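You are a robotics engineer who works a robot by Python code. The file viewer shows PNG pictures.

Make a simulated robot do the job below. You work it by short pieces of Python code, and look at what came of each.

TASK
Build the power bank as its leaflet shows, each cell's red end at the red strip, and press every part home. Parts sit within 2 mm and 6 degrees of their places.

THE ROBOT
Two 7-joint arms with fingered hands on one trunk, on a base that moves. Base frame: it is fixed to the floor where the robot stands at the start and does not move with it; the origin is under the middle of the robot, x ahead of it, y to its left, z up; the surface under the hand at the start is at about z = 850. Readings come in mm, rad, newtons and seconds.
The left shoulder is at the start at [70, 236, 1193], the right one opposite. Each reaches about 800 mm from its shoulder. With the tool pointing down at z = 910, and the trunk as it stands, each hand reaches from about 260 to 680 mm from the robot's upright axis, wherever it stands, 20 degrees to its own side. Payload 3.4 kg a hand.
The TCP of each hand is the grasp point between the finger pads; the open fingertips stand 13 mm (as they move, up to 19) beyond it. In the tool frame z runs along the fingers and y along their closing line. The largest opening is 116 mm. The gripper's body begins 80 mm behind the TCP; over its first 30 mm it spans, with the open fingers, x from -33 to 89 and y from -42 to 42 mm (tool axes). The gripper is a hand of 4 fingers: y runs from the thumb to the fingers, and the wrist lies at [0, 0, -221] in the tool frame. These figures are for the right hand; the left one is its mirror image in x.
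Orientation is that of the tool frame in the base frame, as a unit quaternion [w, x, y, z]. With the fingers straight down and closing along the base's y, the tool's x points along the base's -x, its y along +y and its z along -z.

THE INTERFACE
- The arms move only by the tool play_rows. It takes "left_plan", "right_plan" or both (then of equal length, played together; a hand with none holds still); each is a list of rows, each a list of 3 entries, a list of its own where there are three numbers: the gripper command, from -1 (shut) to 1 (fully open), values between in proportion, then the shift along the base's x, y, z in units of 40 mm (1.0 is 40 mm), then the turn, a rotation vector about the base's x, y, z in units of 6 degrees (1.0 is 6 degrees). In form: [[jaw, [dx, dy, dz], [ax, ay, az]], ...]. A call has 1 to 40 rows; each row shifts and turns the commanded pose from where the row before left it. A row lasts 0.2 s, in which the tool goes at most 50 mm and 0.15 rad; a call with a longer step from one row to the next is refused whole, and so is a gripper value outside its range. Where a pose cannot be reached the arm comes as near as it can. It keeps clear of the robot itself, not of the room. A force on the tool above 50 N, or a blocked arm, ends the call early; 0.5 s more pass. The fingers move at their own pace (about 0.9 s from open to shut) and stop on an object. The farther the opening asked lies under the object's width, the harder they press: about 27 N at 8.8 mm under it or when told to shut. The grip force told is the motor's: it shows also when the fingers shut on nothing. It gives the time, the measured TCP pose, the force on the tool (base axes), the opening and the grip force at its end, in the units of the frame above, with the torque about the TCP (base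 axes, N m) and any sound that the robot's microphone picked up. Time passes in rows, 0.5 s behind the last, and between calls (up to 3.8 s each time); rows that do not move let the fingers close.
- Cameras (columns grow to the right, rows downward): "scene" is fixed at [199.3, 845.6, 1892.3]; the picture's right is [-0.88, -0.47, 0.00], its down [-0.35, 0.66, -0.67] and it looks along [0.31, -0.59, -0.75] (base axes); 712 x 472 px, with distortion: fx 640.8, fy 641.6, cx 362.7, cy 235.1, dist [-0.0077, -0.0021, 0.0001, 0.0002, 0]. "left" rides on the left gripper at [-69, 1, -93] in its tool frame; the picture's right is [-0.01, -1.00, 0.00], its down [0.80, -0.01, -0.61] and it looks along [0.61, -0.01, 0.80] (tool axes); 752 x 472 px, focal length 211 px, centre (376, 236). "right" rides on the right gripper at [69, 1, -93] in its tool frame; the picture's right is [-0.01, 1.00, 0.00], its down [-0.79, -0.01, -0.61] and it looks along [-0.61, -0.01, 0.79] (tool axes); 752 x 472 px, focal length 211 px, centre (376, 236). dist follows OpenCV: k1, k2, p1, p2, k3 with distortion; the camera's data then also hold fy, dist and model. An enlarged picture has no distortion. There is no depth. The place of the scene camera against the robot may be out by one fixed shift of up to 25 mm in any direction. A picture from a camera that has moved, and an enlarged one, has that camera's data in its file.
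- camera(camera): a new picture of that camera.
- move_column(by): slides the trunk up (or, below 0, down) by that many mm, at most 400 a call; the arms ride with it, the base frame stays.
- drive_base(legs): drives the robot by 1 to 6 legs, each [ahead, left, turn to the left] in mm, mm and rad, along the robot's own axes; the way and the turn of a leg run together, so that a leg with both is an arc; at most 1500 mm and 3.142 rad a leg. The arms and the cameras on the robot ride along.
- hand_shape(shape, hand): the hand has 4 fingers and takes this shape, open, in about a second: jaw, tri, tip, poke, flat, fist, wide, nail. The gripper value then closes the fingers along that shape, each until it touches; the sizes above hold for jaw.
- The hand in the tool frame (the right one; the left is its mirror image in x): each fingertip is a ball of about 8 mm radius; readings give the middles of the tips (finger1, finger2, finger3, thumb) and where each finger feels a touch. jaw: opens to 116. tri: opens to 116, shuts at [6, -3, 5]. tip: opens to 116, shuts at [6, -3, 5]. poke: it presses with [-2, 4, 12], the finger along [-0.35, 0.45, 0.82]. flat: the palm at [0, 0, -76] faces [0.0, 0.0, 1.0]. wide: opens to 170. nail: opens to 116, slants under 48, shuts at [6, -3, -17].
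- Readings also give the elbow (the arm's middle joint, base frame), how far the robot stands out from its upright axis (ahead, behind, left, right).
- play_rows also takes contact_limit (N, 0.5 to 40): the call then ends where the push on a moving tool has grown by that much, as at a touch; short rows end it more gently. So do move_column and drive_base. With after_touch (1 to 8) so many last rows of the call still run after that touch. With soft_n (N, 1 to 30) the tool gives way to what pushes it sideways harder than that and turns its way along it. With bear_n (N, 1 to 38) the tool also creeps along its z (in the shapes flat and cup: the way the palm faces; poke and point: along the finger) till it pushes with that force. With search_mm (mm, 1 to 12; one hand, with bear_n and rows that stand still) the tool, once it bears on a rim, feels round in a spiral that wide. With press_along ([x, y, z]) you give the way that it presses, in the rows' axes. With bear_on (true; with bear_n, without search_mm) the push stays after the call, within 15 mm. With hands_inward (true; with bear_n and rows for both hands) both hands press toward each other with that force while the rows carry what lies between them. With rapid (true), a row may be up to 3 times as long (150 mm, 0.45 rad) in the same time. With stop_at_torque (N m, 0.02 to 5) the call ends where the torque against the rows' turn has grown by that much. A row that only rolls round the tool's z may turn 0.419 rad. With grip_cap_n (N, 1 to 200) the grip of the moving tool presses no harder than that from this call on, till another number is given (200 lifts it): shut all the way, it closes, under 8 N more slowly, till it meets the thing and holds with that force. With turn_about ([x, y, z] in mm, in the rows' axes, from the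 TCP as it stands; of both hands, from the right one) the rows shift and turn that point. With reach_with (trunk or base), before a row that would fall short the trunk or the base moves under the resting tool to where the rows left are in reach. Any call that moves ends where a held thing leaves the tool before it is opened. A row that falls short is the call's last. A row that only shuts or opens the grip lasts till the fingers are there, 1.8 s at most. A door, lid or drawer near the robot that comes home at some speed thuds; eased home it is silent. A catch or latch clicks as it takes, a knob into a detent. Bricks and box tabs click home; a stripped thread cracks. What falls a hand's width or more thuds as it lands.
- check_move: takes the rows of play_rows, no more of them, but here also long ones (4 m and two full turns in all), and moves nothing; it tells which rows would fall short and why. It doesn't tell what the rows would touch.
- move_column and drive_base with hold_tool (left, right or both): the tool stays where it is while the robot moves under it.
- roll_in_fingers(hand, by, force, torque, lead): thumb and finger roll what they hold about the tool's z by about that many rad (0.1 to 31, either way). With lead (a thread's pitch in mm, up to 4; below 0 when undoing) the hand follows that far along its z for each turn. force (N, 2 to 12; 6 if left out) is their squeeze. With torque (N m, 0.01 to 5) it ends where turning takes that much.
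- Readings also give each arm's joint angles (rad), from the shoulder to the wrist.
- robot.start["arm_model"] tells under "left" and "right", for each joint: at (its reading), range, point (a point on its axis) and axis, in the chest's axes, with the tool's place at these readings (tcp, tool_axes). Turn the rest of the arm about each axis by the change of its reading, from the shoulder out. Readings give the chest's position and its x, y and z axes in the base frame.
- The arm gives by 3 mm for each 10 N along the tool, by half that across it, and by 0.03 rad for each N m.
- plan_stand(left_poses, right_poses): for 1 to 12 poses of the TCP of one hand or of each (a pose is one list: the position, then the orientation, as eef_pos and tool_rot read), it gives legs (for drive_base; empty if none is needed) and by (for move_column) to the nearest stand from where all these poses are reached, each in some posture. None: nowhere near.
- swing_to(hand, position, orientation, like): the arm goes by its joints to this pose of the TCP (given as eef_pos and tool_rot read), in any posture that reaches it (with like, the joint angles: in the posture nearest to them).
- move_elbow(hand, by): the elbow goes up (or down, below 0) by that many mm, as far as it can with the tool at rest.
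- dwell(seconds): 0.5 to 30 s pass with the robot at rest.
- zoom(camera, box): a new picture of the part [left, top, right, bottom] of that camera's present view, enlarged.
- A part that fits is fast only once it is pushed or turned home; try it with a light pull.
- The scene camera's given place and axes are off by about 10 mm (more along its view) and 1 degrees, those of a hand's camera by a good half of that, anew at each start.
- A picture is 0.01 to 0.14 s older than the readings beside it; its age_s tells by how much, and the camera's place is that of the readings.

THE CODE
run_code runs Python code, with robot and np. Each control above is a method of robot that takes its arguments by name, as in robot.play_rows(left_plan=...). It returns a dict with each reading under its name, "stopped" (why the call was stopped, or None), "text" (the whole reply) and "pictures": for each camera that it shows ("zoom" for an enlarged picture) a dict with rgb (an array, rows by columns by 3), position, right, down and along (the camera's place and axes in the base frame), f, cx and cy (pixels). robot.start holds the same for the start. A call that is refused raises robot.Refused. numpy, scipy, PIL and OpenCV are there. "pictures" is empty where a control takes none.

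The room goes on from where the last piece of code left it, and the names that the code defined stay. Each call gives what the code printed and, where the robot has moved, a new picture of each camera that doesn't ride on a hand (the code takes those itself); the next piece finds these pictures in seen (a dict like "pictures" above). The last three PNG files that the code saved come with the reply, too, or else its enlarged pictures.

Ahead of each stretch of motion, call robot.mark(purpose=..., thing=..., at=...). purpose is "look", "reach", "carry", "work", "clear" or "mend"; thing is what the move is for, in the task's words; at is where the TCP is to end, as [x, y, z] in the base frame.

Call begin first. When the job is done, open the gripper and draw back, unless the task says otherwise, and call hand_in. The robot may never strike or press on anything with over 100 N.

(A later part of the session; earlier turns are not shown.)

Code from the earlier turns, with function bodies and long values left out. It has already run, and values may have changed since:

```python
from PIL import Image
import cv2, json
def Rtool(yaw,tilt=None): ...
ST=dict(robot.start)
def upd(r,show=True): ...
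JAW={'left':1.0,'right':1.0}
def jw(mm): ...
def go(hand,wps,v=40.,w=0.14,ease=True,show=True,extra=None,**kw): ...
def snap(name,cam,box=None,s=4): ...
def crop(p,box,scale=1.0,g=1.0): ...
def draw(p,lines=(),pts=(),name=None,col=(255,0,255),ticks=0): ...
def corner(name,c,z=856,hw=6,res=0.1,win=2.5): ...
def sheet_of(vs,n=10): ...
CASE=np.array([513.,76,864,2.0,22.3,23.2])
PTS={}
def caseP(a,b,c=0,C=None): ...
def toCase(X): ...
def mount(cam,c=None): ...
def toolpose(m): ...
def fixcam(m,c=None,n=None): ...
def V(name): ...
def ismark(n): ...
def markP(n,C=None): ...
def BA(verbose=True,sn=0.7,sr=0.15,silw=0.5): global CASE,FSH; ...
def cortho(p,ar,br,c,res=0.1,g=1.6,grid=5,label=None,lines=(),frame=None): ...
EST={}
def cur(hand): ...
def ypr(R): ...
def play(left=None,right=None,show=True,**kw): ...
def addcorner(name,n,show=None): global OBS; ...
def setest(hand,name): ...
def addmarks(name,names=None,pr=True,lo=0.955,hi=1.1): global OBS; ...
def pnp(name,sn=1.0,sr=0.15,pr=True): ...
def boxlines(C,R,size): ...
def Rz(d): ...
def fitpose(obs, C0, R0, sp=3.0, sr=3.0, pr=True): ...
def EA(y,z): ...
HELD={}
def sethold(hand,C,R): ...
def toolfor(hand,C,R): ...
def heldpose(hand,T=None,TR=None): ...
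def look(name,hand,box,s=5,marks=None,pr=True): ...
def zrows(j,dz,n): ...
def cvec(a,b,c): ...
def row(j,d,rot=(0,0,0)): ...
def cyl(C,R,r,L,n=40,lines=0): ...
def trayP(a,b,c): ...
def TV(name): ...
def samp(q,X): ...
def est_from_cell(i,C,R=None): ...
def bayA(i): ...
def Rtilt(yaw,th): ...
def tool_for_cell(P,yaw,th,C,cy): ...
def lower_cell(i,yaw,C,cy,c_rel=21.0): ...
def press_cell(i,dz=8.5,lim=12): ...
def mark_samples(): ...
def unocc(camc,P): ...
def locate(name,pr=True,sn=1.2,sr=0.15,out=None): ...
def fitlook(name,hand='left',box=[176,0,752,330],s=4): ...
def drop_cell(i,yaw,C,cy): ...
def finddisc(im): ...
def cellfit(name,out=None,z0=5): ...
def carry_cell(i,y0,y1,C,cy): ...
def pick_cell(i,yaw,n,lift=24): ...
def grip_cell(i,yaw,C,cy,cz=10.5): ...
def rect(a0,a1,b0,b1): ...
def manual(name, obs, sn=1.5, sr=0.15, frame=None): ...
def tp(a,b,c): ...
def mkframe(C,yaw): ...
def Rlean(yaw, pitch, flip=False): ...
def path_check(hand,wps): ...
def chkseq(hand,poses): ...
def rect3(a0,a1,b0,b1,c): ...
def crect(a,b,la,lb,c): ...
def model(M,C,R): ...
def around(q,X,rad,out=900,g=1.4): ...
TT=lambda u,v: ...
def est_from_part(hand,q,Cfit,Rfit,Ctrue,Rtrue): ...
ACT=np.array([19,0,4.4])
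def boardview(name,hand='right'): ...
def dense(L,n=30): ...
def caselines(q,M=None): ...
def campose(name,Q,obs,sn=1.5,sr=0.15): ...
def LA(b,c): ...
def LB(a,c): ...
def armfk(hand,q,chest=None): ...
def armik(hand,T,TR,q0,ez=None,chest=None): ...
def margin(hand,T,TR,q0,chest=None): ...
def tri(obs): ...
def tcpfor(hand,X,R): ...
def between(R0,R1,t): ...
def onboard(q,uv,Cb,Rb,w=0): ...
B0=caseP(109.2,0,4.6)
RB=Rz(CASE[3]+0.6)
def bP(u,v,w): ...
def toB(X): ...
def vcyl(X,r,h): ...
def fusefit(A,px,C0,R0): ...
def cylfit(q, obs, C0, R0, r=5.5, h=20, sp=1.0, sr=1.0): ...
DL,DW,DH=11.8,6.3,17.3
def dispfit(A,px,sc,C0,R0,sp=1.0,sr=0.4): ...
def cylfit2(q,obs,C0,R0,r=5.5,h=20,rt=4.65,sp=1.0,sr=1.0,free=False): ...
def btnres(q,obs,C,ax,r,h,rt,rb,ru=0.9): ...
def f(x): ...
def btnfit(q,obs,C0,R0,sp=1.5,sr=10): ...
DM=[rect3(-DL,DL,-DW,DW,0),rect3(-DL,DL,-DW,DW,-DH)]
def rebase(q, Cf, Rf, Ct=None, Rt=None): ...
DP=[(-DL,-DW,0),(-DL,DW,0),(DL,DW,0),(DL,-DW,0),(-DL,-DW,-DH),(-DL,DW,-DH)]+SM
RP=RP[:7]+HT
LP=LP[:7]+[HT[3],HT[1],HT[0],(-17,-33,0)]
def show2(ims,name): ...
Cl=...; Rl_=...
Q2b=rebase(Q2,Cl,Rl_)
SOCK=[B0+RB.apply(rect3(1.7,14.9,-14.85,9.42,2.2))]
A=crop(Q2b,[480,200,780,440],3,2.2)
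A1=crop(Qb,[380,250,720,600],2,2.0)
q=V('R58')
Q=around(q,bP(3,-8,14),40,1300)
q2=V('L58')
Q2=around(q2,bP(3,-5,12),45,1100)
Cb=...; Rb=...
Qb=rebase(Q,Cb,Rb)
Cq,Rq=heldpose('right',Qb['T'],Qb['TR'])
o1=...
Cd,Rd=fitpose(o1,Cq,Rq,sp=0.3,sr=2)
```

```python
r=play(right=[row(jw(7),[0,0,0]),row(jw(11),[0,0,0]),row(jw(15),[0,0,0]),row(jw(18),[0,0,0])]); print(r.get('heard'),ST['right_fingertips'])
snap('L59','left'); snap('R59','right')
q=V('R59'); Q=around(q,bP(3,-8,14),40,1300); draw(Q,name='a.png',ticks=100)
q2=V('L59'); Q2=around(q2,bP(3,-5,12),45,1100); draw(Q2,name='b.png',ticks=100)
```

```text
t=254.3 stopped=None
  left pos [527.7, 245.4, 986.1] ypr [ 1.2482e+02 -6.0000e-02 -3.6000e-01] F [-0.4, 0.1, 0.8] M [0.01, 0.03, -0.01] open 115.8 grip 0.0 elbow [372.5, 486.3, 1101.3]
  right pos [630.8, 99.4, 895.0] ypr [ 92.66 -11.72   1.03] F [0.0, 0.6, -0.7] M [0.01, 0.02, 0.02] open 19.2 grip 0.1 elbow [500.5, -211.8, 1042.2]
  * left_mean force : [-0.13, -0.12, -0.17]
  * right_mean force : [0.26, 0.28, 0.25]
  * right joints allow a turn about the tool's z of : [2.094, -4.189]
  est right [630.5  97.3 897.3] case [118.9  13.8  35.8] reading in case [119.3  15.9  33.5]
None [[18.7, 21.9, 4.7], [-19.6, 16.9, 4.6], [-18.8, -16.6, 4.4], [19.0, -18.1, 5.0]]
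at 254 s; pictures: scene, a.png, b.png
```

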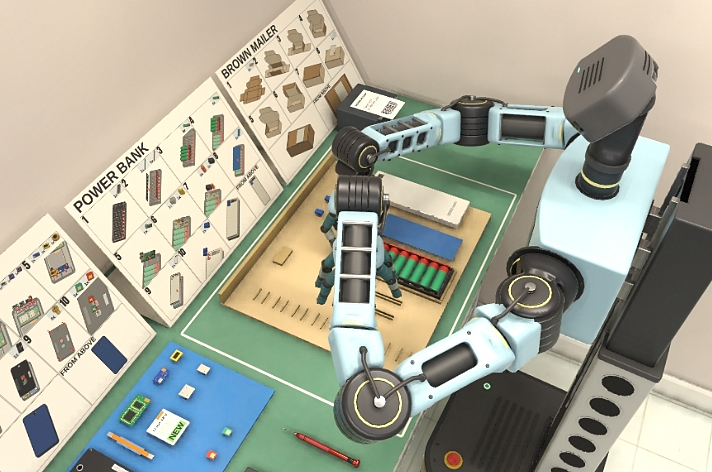

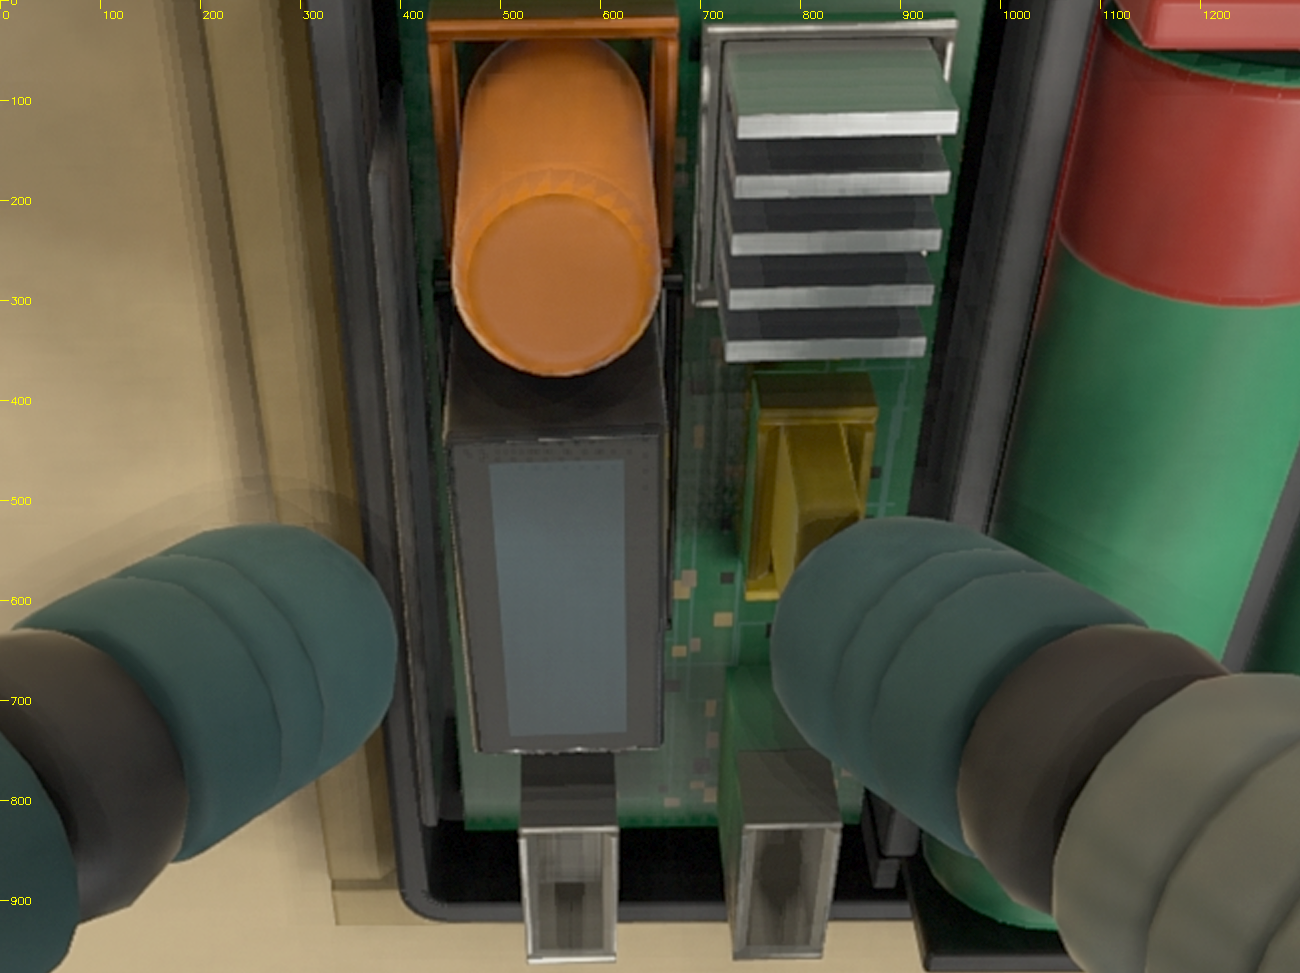

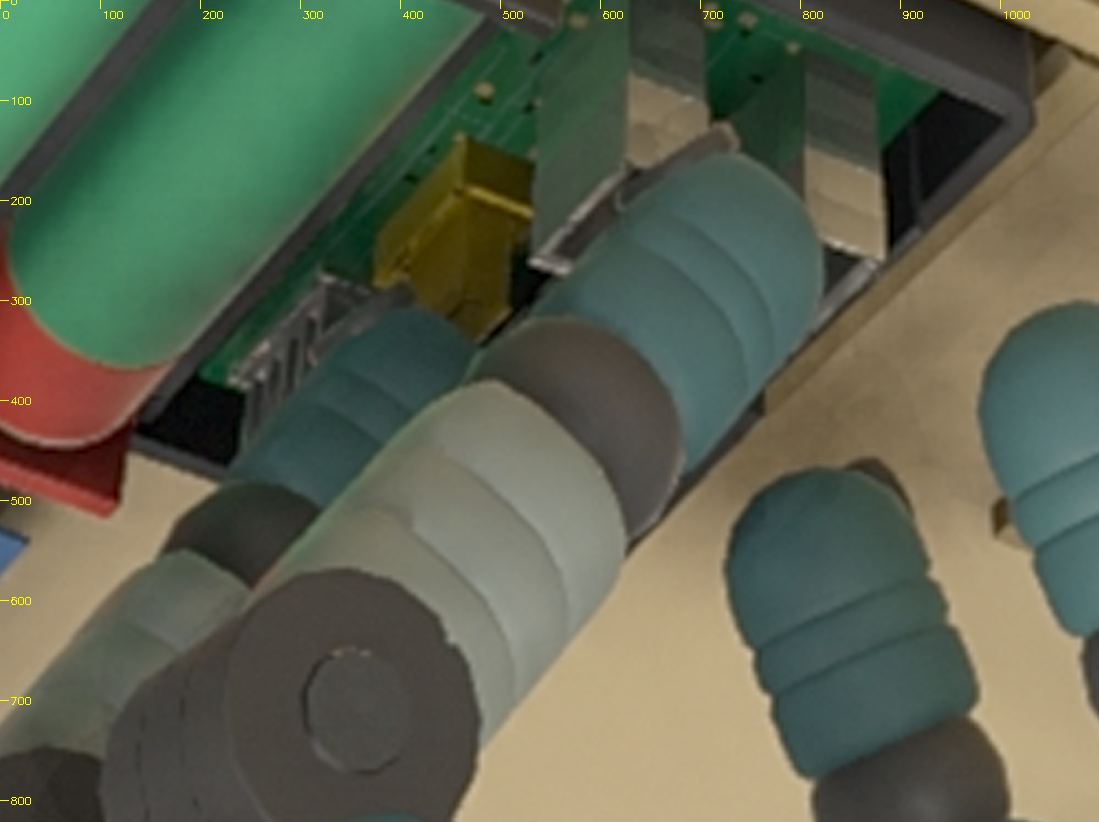

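```python
Cb,Rb=fitpose([(Q,m,p) for m,p in zip(RP,[(428,22),(680,17),(703,26),(957,20),(695,307),(753,411),(878,408),(738,116),(958,111),(726,362),(925,357)])]+[(Q,(-4.5,30.1,18.7),(733,961)),(Q,(-11.5,30.1,18.7),(825,958))],B0,RB*Rz(0.4),sp=2,sr=0.3)
Qb=rebase(Q,Cb,Rb)
o1=[(Qb,m,p) for m,p in zip(DP,[(444,438),(665,433),(663,749),(473,754),None,None,(490,464),(624,460),(627,733),(509,736)]) if p]
Cd,Rd=fitpose(o1,bP(8.3,-2.7,18),RB*Rz(90),sp=1,sr=4); print('top',toB(Cd),'base',toB(Cd+Rd.apply([0,0,-DH])),(RB.inv()*Rd).as_euler('ZYX',degrees=True))
EST['right']=(Qb['T'].copy(),Qb['TR']); print(toB(Qb['T']+Qb['TR'].apply(ACT)))
```

```text
pos(case) [109.34   1.3    3.09] ypr(case) [ 0.89 -0.11 -0.04] sd [0.08 0.15 0.25 0.24 0.27 0.12]
 res [ 0.03  0.08  0.11 -0.04  0.01 -0.03 -0.14 -0.18  0.28 -0.07 -0.49  0.1
 -0.09  0.03  0.01  0.06  0.02 -0.02  0.09  0.03  0.04  0.02 -0.11  0.05
  0.07 -0.07]
pos(case) [117.62  -3.12  23.8 ] ypr(case) [91.69  0.16  0.46] sd [0.06 0.46 0.67 0.77 1.08 0.3 ]
 res [-0.11 -0.02  0.01  0.03  0.14 -0.09 -0.2  -0.07  0.05  0.    0.02 -0.01
  0.08  0.09 -0.03  0.09]
top [ 8.38803163 -3.21077099 19.19759023] base [ 8.24894195 -3.26079914  1.89822171] [91.09090066  0.15689311  0.46372645]
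[ 9.90423664 -2.41034991 22.58591131]
at 254 s; pictures: none, as the robot has not moved
```

```python
robot.mark(purpose='work',thing='display',at=[float(x) for x in cur('right')[0]+[0,0,3]])
r=play(right=[row(jw(16),[0,0,4]),row(jw(6),RB.apply([-1.0,-0.5,3])),row(-1,[0,0,0.5]),row(-1,[0,0,-0.5])],show=False)
r=play(right=zrows(-1,-9,6),contact_limit=7); print(r.get('heard'))
snap('R60','right'); q=V('R60'); Q=around(q,bP(3,-8,14),40,1300); draw(Q,name='a.png',ticks=100)
```

```text
t=257.9 stopped=stopped in row 5 (right hand): the force on the tool changed by as much as was asked; the commanded pose now lies on the row's line, as far along as the tool got
  left pos [527.5, 245.5, 986.2] ypr [ 1.2482e+02 -6.0000e-02 -3.6000e-01] F [0.7, -0.2, -0.2] M [-0.02, 0.01, 0.05] open 115.8 grip 0.1 elbow [372.5, 486.3, 1101.3]
  right pos [629.6, 99.0, 901.1] ypr [ 92.68 -11.72   0.87] F [-0.2, 1.1, 2.0] M [-0.01, -0.01, 0.0] open 0.0 grip 11.3 elbow [501.0, -213.8, 1041.6]
  * right joints allow a turn about the tool's z of : [1.92, -4.189]
  * heard : snap
  * stopped in row 5 (right hand) : the force on the tool changed by as much as was asked; the commanded pose now lies on the row's line, as far along as the tool got
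  est right [629.6  99.  901.1] case [118.1  15.6  39.6] reading in case [118.1  15.6  39.6]
snap
at 258 s; pictures: scene, a.png
```

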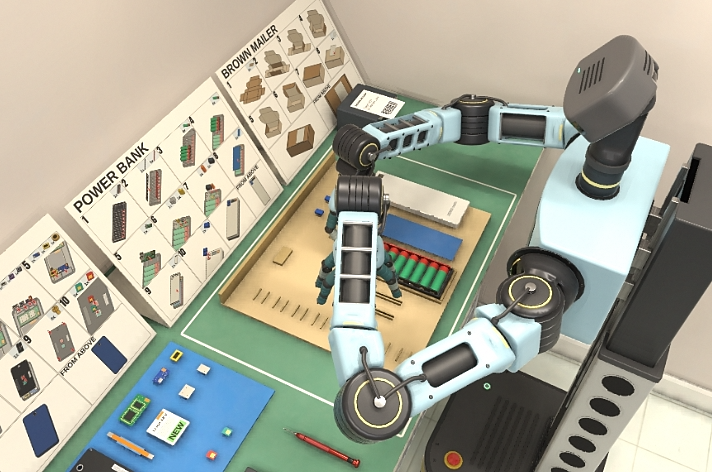

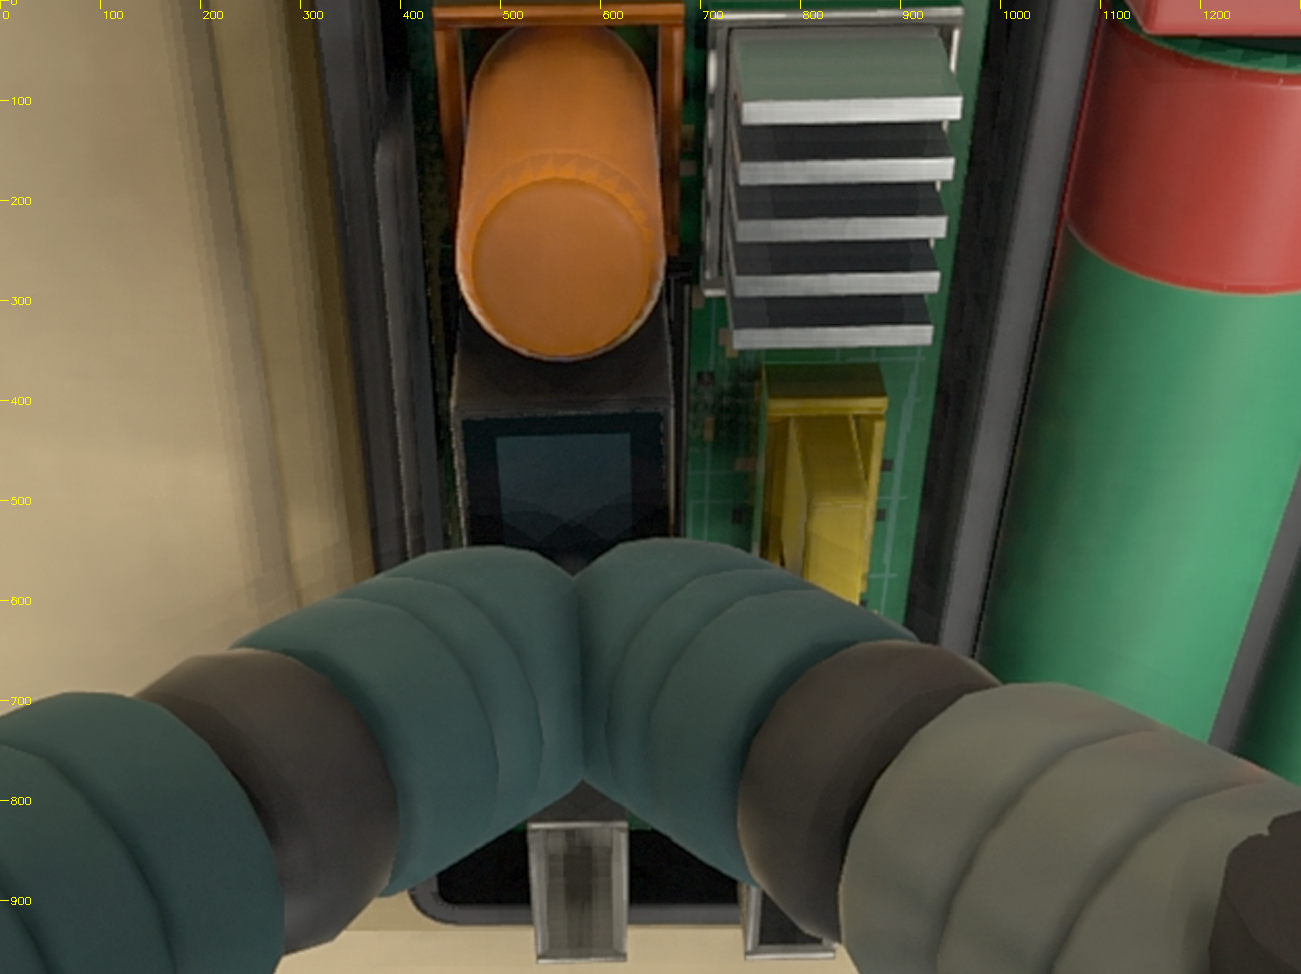

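```python
snap('L61','left'); q=V('L61')
draw(around(q,caseP(0,-70,5),150,1400,1.3),name='a.png',ticks=100)
ims=[]
for n in ['R0','R1','R20']:
    ims.append(cortho(V(n),(-110,130),(-165,-25),5.1,res=0.25,g=1.3,grid=10,label=n))
show2(ims,'b.png')
s=snap('S35','scene',[360,170,500,280],6); Image.fromarray(cv2.resize(s['rgb'],None,fx=1.5,fy=1.5)).save('c.png')
```

```text
at 258 s; pictures: a.png, b.png, c.png
```

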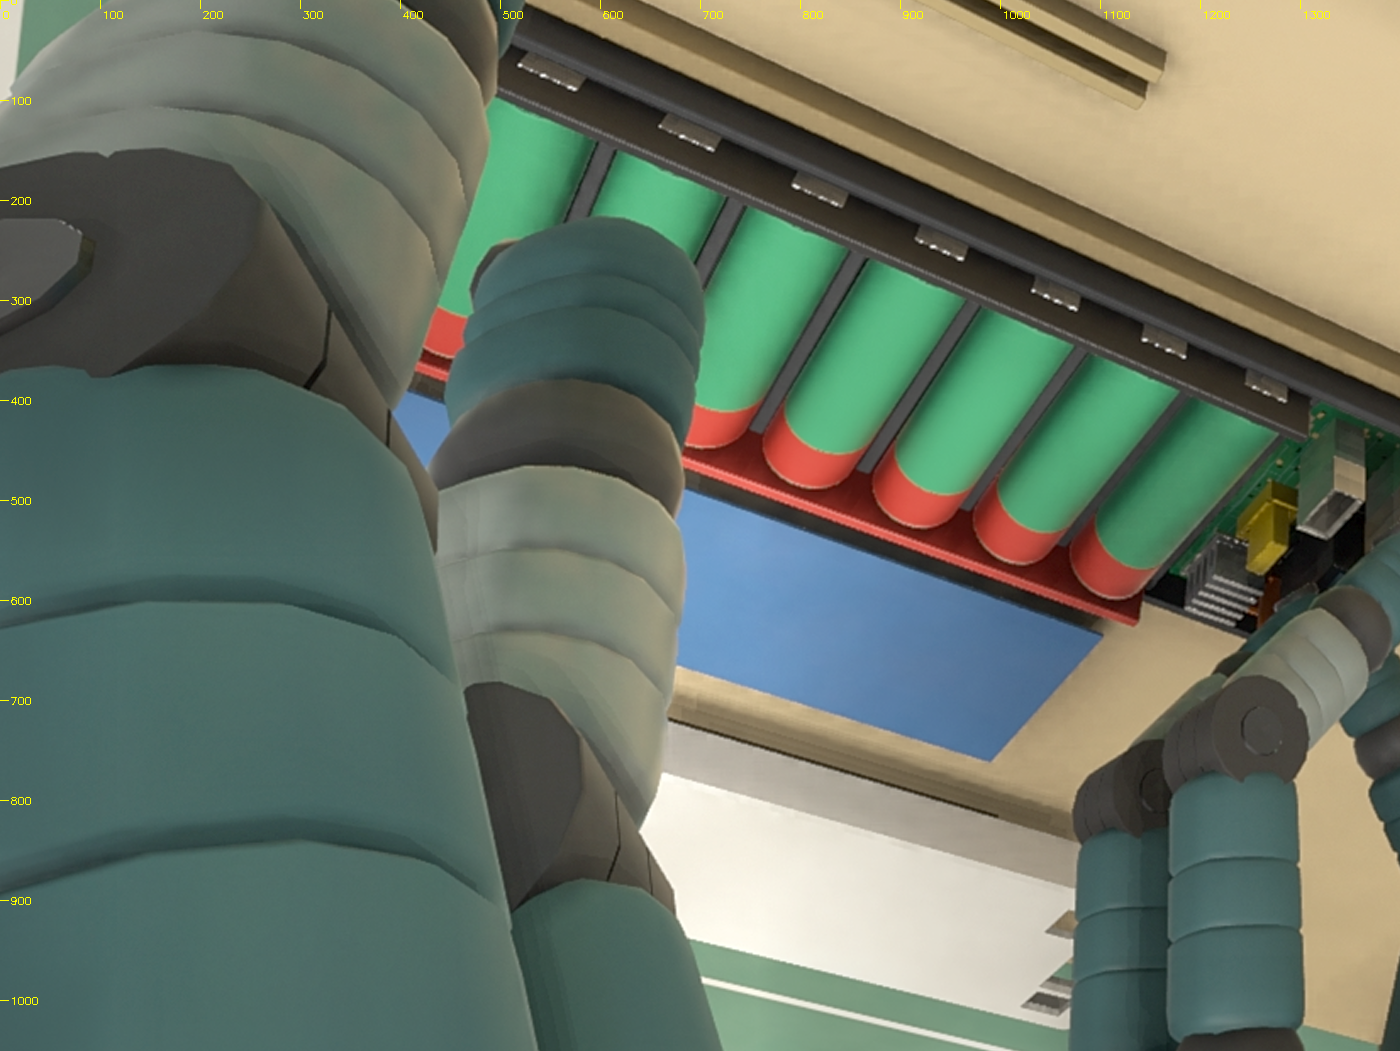

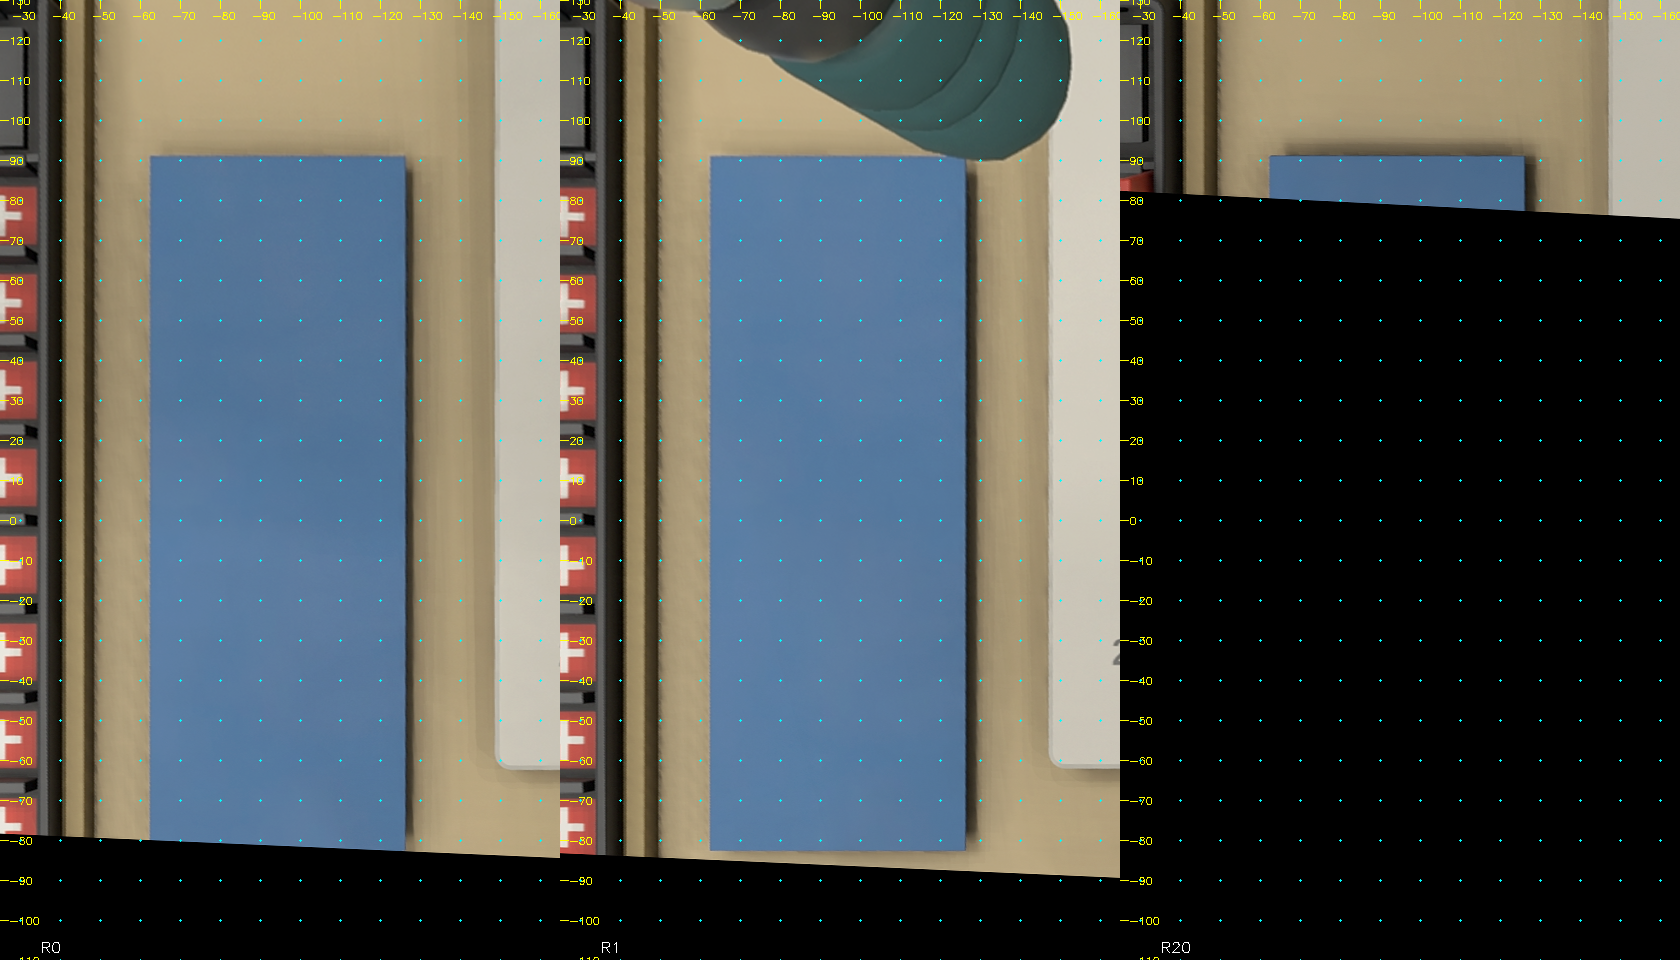

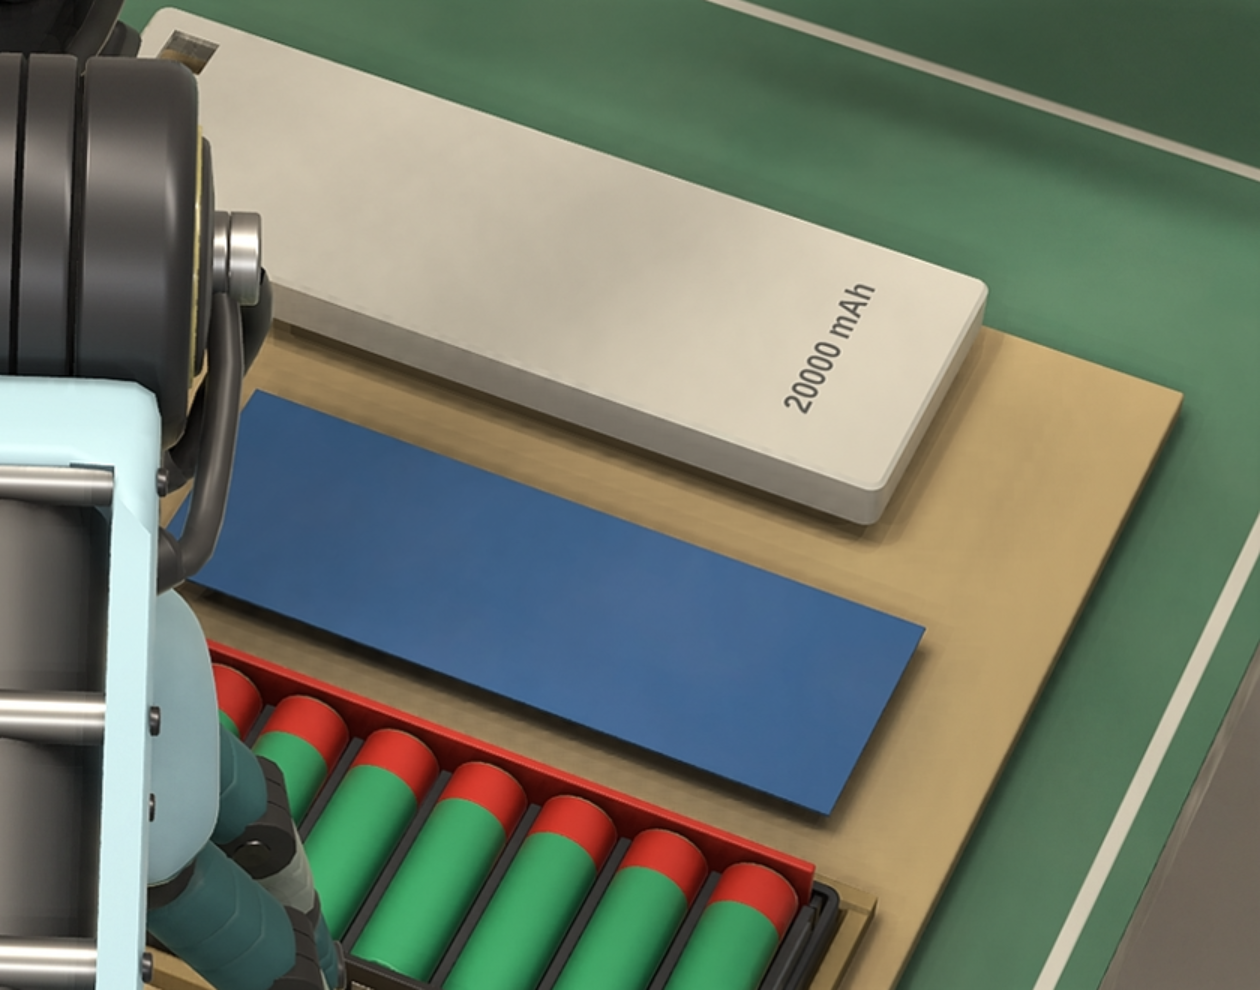

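```python
qR=np.array(ST['right_joint angles'])
for nm,P,R in [('sheet pick',caseP(4,-94,10),Rtool(1.9)),('sheet hover',caseP(4,-94,50),Rtool(1.9)),('sheet put',caseP(0,0,32),Rtool(1.9)),('sheet put hi',caseP(0,0,55),Rtool(1.9)),('lid pick',caseP(53,-189,18),Rtool(1.9)),('lid hi',caseP(53,-189,60),Rtool(1.9)),('lid put',caseP(17,0,25),Rtool(1.9)),('lid put hi',caseP(17,0,60),Rtool(1.9))]:
    print(nm,margin('right',P,R,qR))
print({k:np.round(toCase(v),1) for k,v in PTS.items()})
ims=[cortho(V(n),(-80,190),(-245,-130),17,res=0.25,g=1.0,grid=10,label=n) for n in ['R0','R1','R20']]
show2(ims,'b.png')
```

```text
sheet pick (np.float64(-0.012), array([ 1.02,  0.34, -1.12,  2.03, -1.96,  1.99,  3.01]), array([ 466., -292.,  980.]))
sheet hover (np.float64(-0.06), array([ 1.09,  0.31, -1.06,  2.02, -1.87,  2.07,  3.05]), array([ 477., -283.,  996.]))
sheet put (np.float64(-0.07), array([ 1.03, -0.03, -1.11,  1.76, -2.08,  2.08,  3.06]), array([ 474., -191.,  980.]))
sheet put hi (np.float64(-0.091), array([ 1.1 , -0.04, -1.09,  1.76, -2.01,  2.1 ,  3.09]), array([ 481., -188.,  996.]))
lid pick (np.float64(0.22), array([ 1.24,  0.7 , -1.24,  2.01, -1.75,  1.78,  2.78]), array([ 449., -381., 1044.]))
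lid hi (np.float64(0.197), array([ 1.39,  0.71, -1.26,  2.01, -1.62,  1.8 ,  2.81]), array([ 456., -382., 1076.]))
lid put (np.float64(-0.016), array([ 1.07, -0.01, -1.13,  1.7 , -2.06,  2.02,  3.02]), array([ 479., -196.,  988.]))
lid put hi (np.float64(-0.055), array([ 1.16, -0.03, -1.11,  1.69, -1.97,  2.05,  3.06]), array([ 489., -192., 1012.]))
{'shFL': array([ 90.9, -62.6,   5.3]), 'shFR': array([  91. , -126.3,    5.3]), 'shNL': array([-82.6, -62.5,   5.3]), 'shNR': array([ -82.8, -126.4,    5.3]), 'trFL': array([280.9, 234.6,  -3. ]), 'trFR': array([ 280.6, -234.4,   -3. ]), 'trNL': array([-111.5,  234.7,   -3. ]), 'trNR': array([-111.2, -234.4,   -3. ])}
at 258 s; pictures: b.png
```

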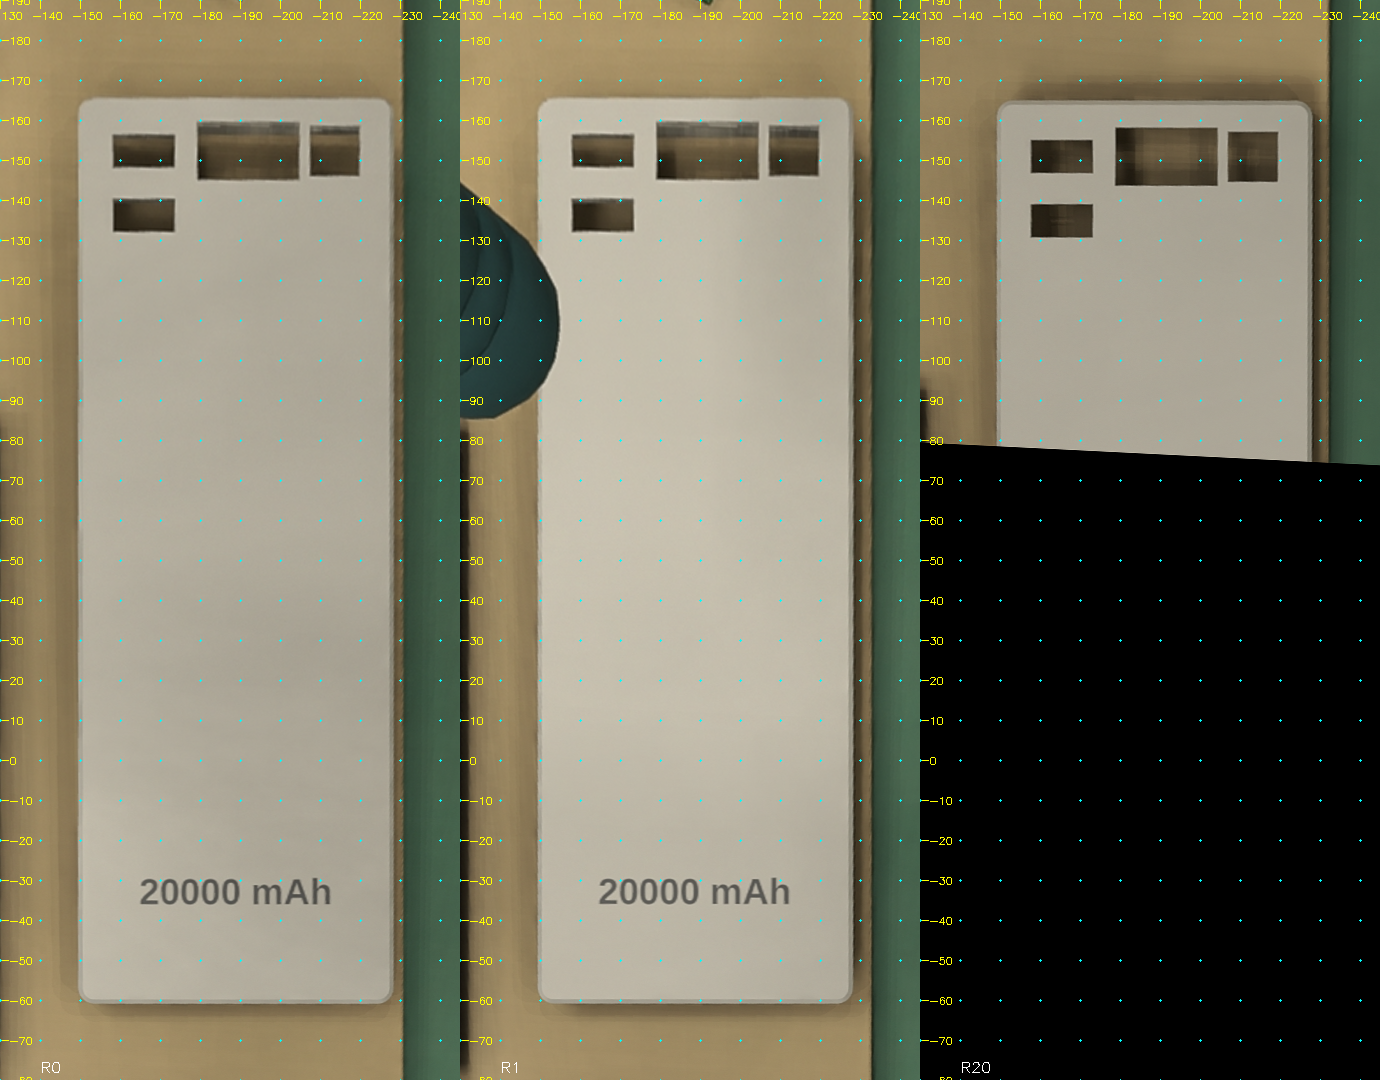

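```python
def margin2(hand,T,TR,q0,dz=0):
    ch=np.array(ST['chest position'])+[0,0,dz]; b=margin(hand,T,TR,q0,ch)
    return None if b is None else (float(b[0]),b[1].tolist(),b[2].tolist())
q182=qR.copy(); q182[6]=-0.3; q2_=qR.copy(); q2_[6]=2.8
for dz in (0,50,85,130):
  print('dz',dz)
  for yaw,q0 in ((1.9,q2_),(181.9,q182)):
    print('  yaw',yaw,[ (nm,margin2('right',P,Rtool(yaw),q0,dz)[0]) for nm,P in [('sh pick',caseP(4,-94,10)),('sh hi',caseP(4,-94,45)),('sh put hi',caseP(0,0,45)),('lid pick',caseP(53,-189,18)),('lid hi',caseP(53,-189,55)),('lid put hi',caseP(17,0,55)),('lid put',caseP(17,0,22))]])
```

```text
dz 0
  yaw 1.9 [('sh pick', -0.012), ('sh hi', -0.048), ('sh put hi', -0.086), ('lid pick', 0.22), ('lid hi', 0.198), ('lid put hi', -0.057), ('lid put', -0.017)]
  yaw 181.9 [('sh pick', 0.399), ('sh hi', 0.287), ('sh put hi', 0.283), ('lid pick', 0.373), ('lid hi', 0.254), ('lid put hi', 0.249), ('lid put', 0.359)]
dz 50
  yaw 1.9 [('sh pick', 0.068), ('sh hi', 0.009), ('sh put hi', -0.027), ('lid pick', 0.26), ('lid hi', 0.229), ('lid put hi', -0.003), ('lid put', 0.048)]
  yaw 181.9 [('sh pick', 0.512), ('sh hi', 0.447), ('sh put hi', 0.447), ('lid pick', 0.52), ('lid hi', 0.415), ('lid put hi', 0.415), ('lid put', 0.497)]
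dz 85
  yaw 1.9 [('sh pick', 0.12), ('sh hi', 0.068), ('sh put hi', 0.03), ('lid pick', 0.299), ('lid hi', 0.259), ('lid put hi', 0.052), ('lid put', 0.094)]
  yaw 181.9 [('sh pick', 0.547), ('sh hi', 0.512), ('sh put hi', 0.504), ('lid pick', 0.552), ('lid hi', 0.519), ('lid put hi', 0.499), ('lid put', 0.495)]
dz 130
  yaw 1.9 [('sh pick', 0.187), ('sh hi', 0.13), ('sh put hi', 0.094), ('lid pick', 0.349), ('lid hi', 0.301), ('lid put hi', 0.119), ('lid put', 0.17)]
  yaw 181.9 [('sh pick', 0.614), ('sh hi', 0.56), ('sh put hi', 0.501), ('lid pick', 0.614), ('lid hi', 0.561), ('lid put hi', 0.495), ('lid put', 0.49)]
at 258 s; pictures: none, as the robot has not moved
```

```python
pr,Rr=cur('right')
robot.mark(purpose='clear',thing='display',at=[float(x) for x in pr+[0,0,22]])
r=play(right=zrows(-1,6,1)+zrows(-1,16,1),show=False); print(r.get('heard'))
RR=Rtool(CASE[3]+180); TRr=caseP(4.1,-94.4,32)
robot.mark(purpose='reach',thing='blue sheet',at=[float(x) for x in caseP(4.1,-94.4,10)])
r=robot.hand_shape(shape='jaw',hand='right'); upd(r,False); JAW['right']=1.0; print(r.get('heard'),r['right_shape'],r['right_opening'])
pr,Rr=cur('right')
r=go('right',[(TRr+[10,10,28],between(Rr,RR,0.93),jw(74)),(TRr,RR,jw(72))],v=28,w=0.14); print(r.get('heard'),ST['right_fingertips'],ST['right_joint angles'])
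snap('R62','right'); snap('L62','left')
q=V('R62'); Image.fromarray(draw(crop(q,[500,0,2500,1500],0.7,1.2),ticks=100)).save('a.png')
q2=V('L62'); draw(around(q2,caseP(20,-60,15),90,1300,1.3),name='b.png',ticks=100)
s=snap('S36','scene',[360,150,500,290],6); Image.fromarray(cv2.resize(s['rgb'],None,fx=1.3,fy=1.3)).save('c.png')
```

```text
None
None jaw 115.5
t=263.0 stopped=None
  left pos [527.6, 245.2, 986.2] ypr [ 1.2482e+02 -6.0000e-02 -3.6000e-01] F [-1.4, -0.2, -0.2] M [0.04, 0.0, 0.02] open 115.8 grip 0.1 elbow [371.1, 492.2, 1102.6]
  right pos [519.5, -15.2, 893.5] ypr [-1.7794e+02 -0.0000e+00  1.1000e-01] F [0.1, -0.6, -0.4] M [0.01, -0.02, 0.02] open 74.1 grip 0.1 elbow [492.1, -317.4, 1079.5]
  * right joints allow a turn about the tool's z of : [2.967, -2.967]
  est right [519.4 -14.7 893.5] case [  4.1 -94.4  32. ] reading in case [  4.2 -94.9  32. ]
None [[19.2, 43.7, 4.7], [-18.8, 44.9, 4.8], [-19.1, -44.2, 4.8], [17.8, -44.3, 4.7]] [1.433, 0.443, -1.424, 2.046, -1.646, 1.705, -0.023]
at 263 s; pictures: scene, a.png, b.png, c.png
```

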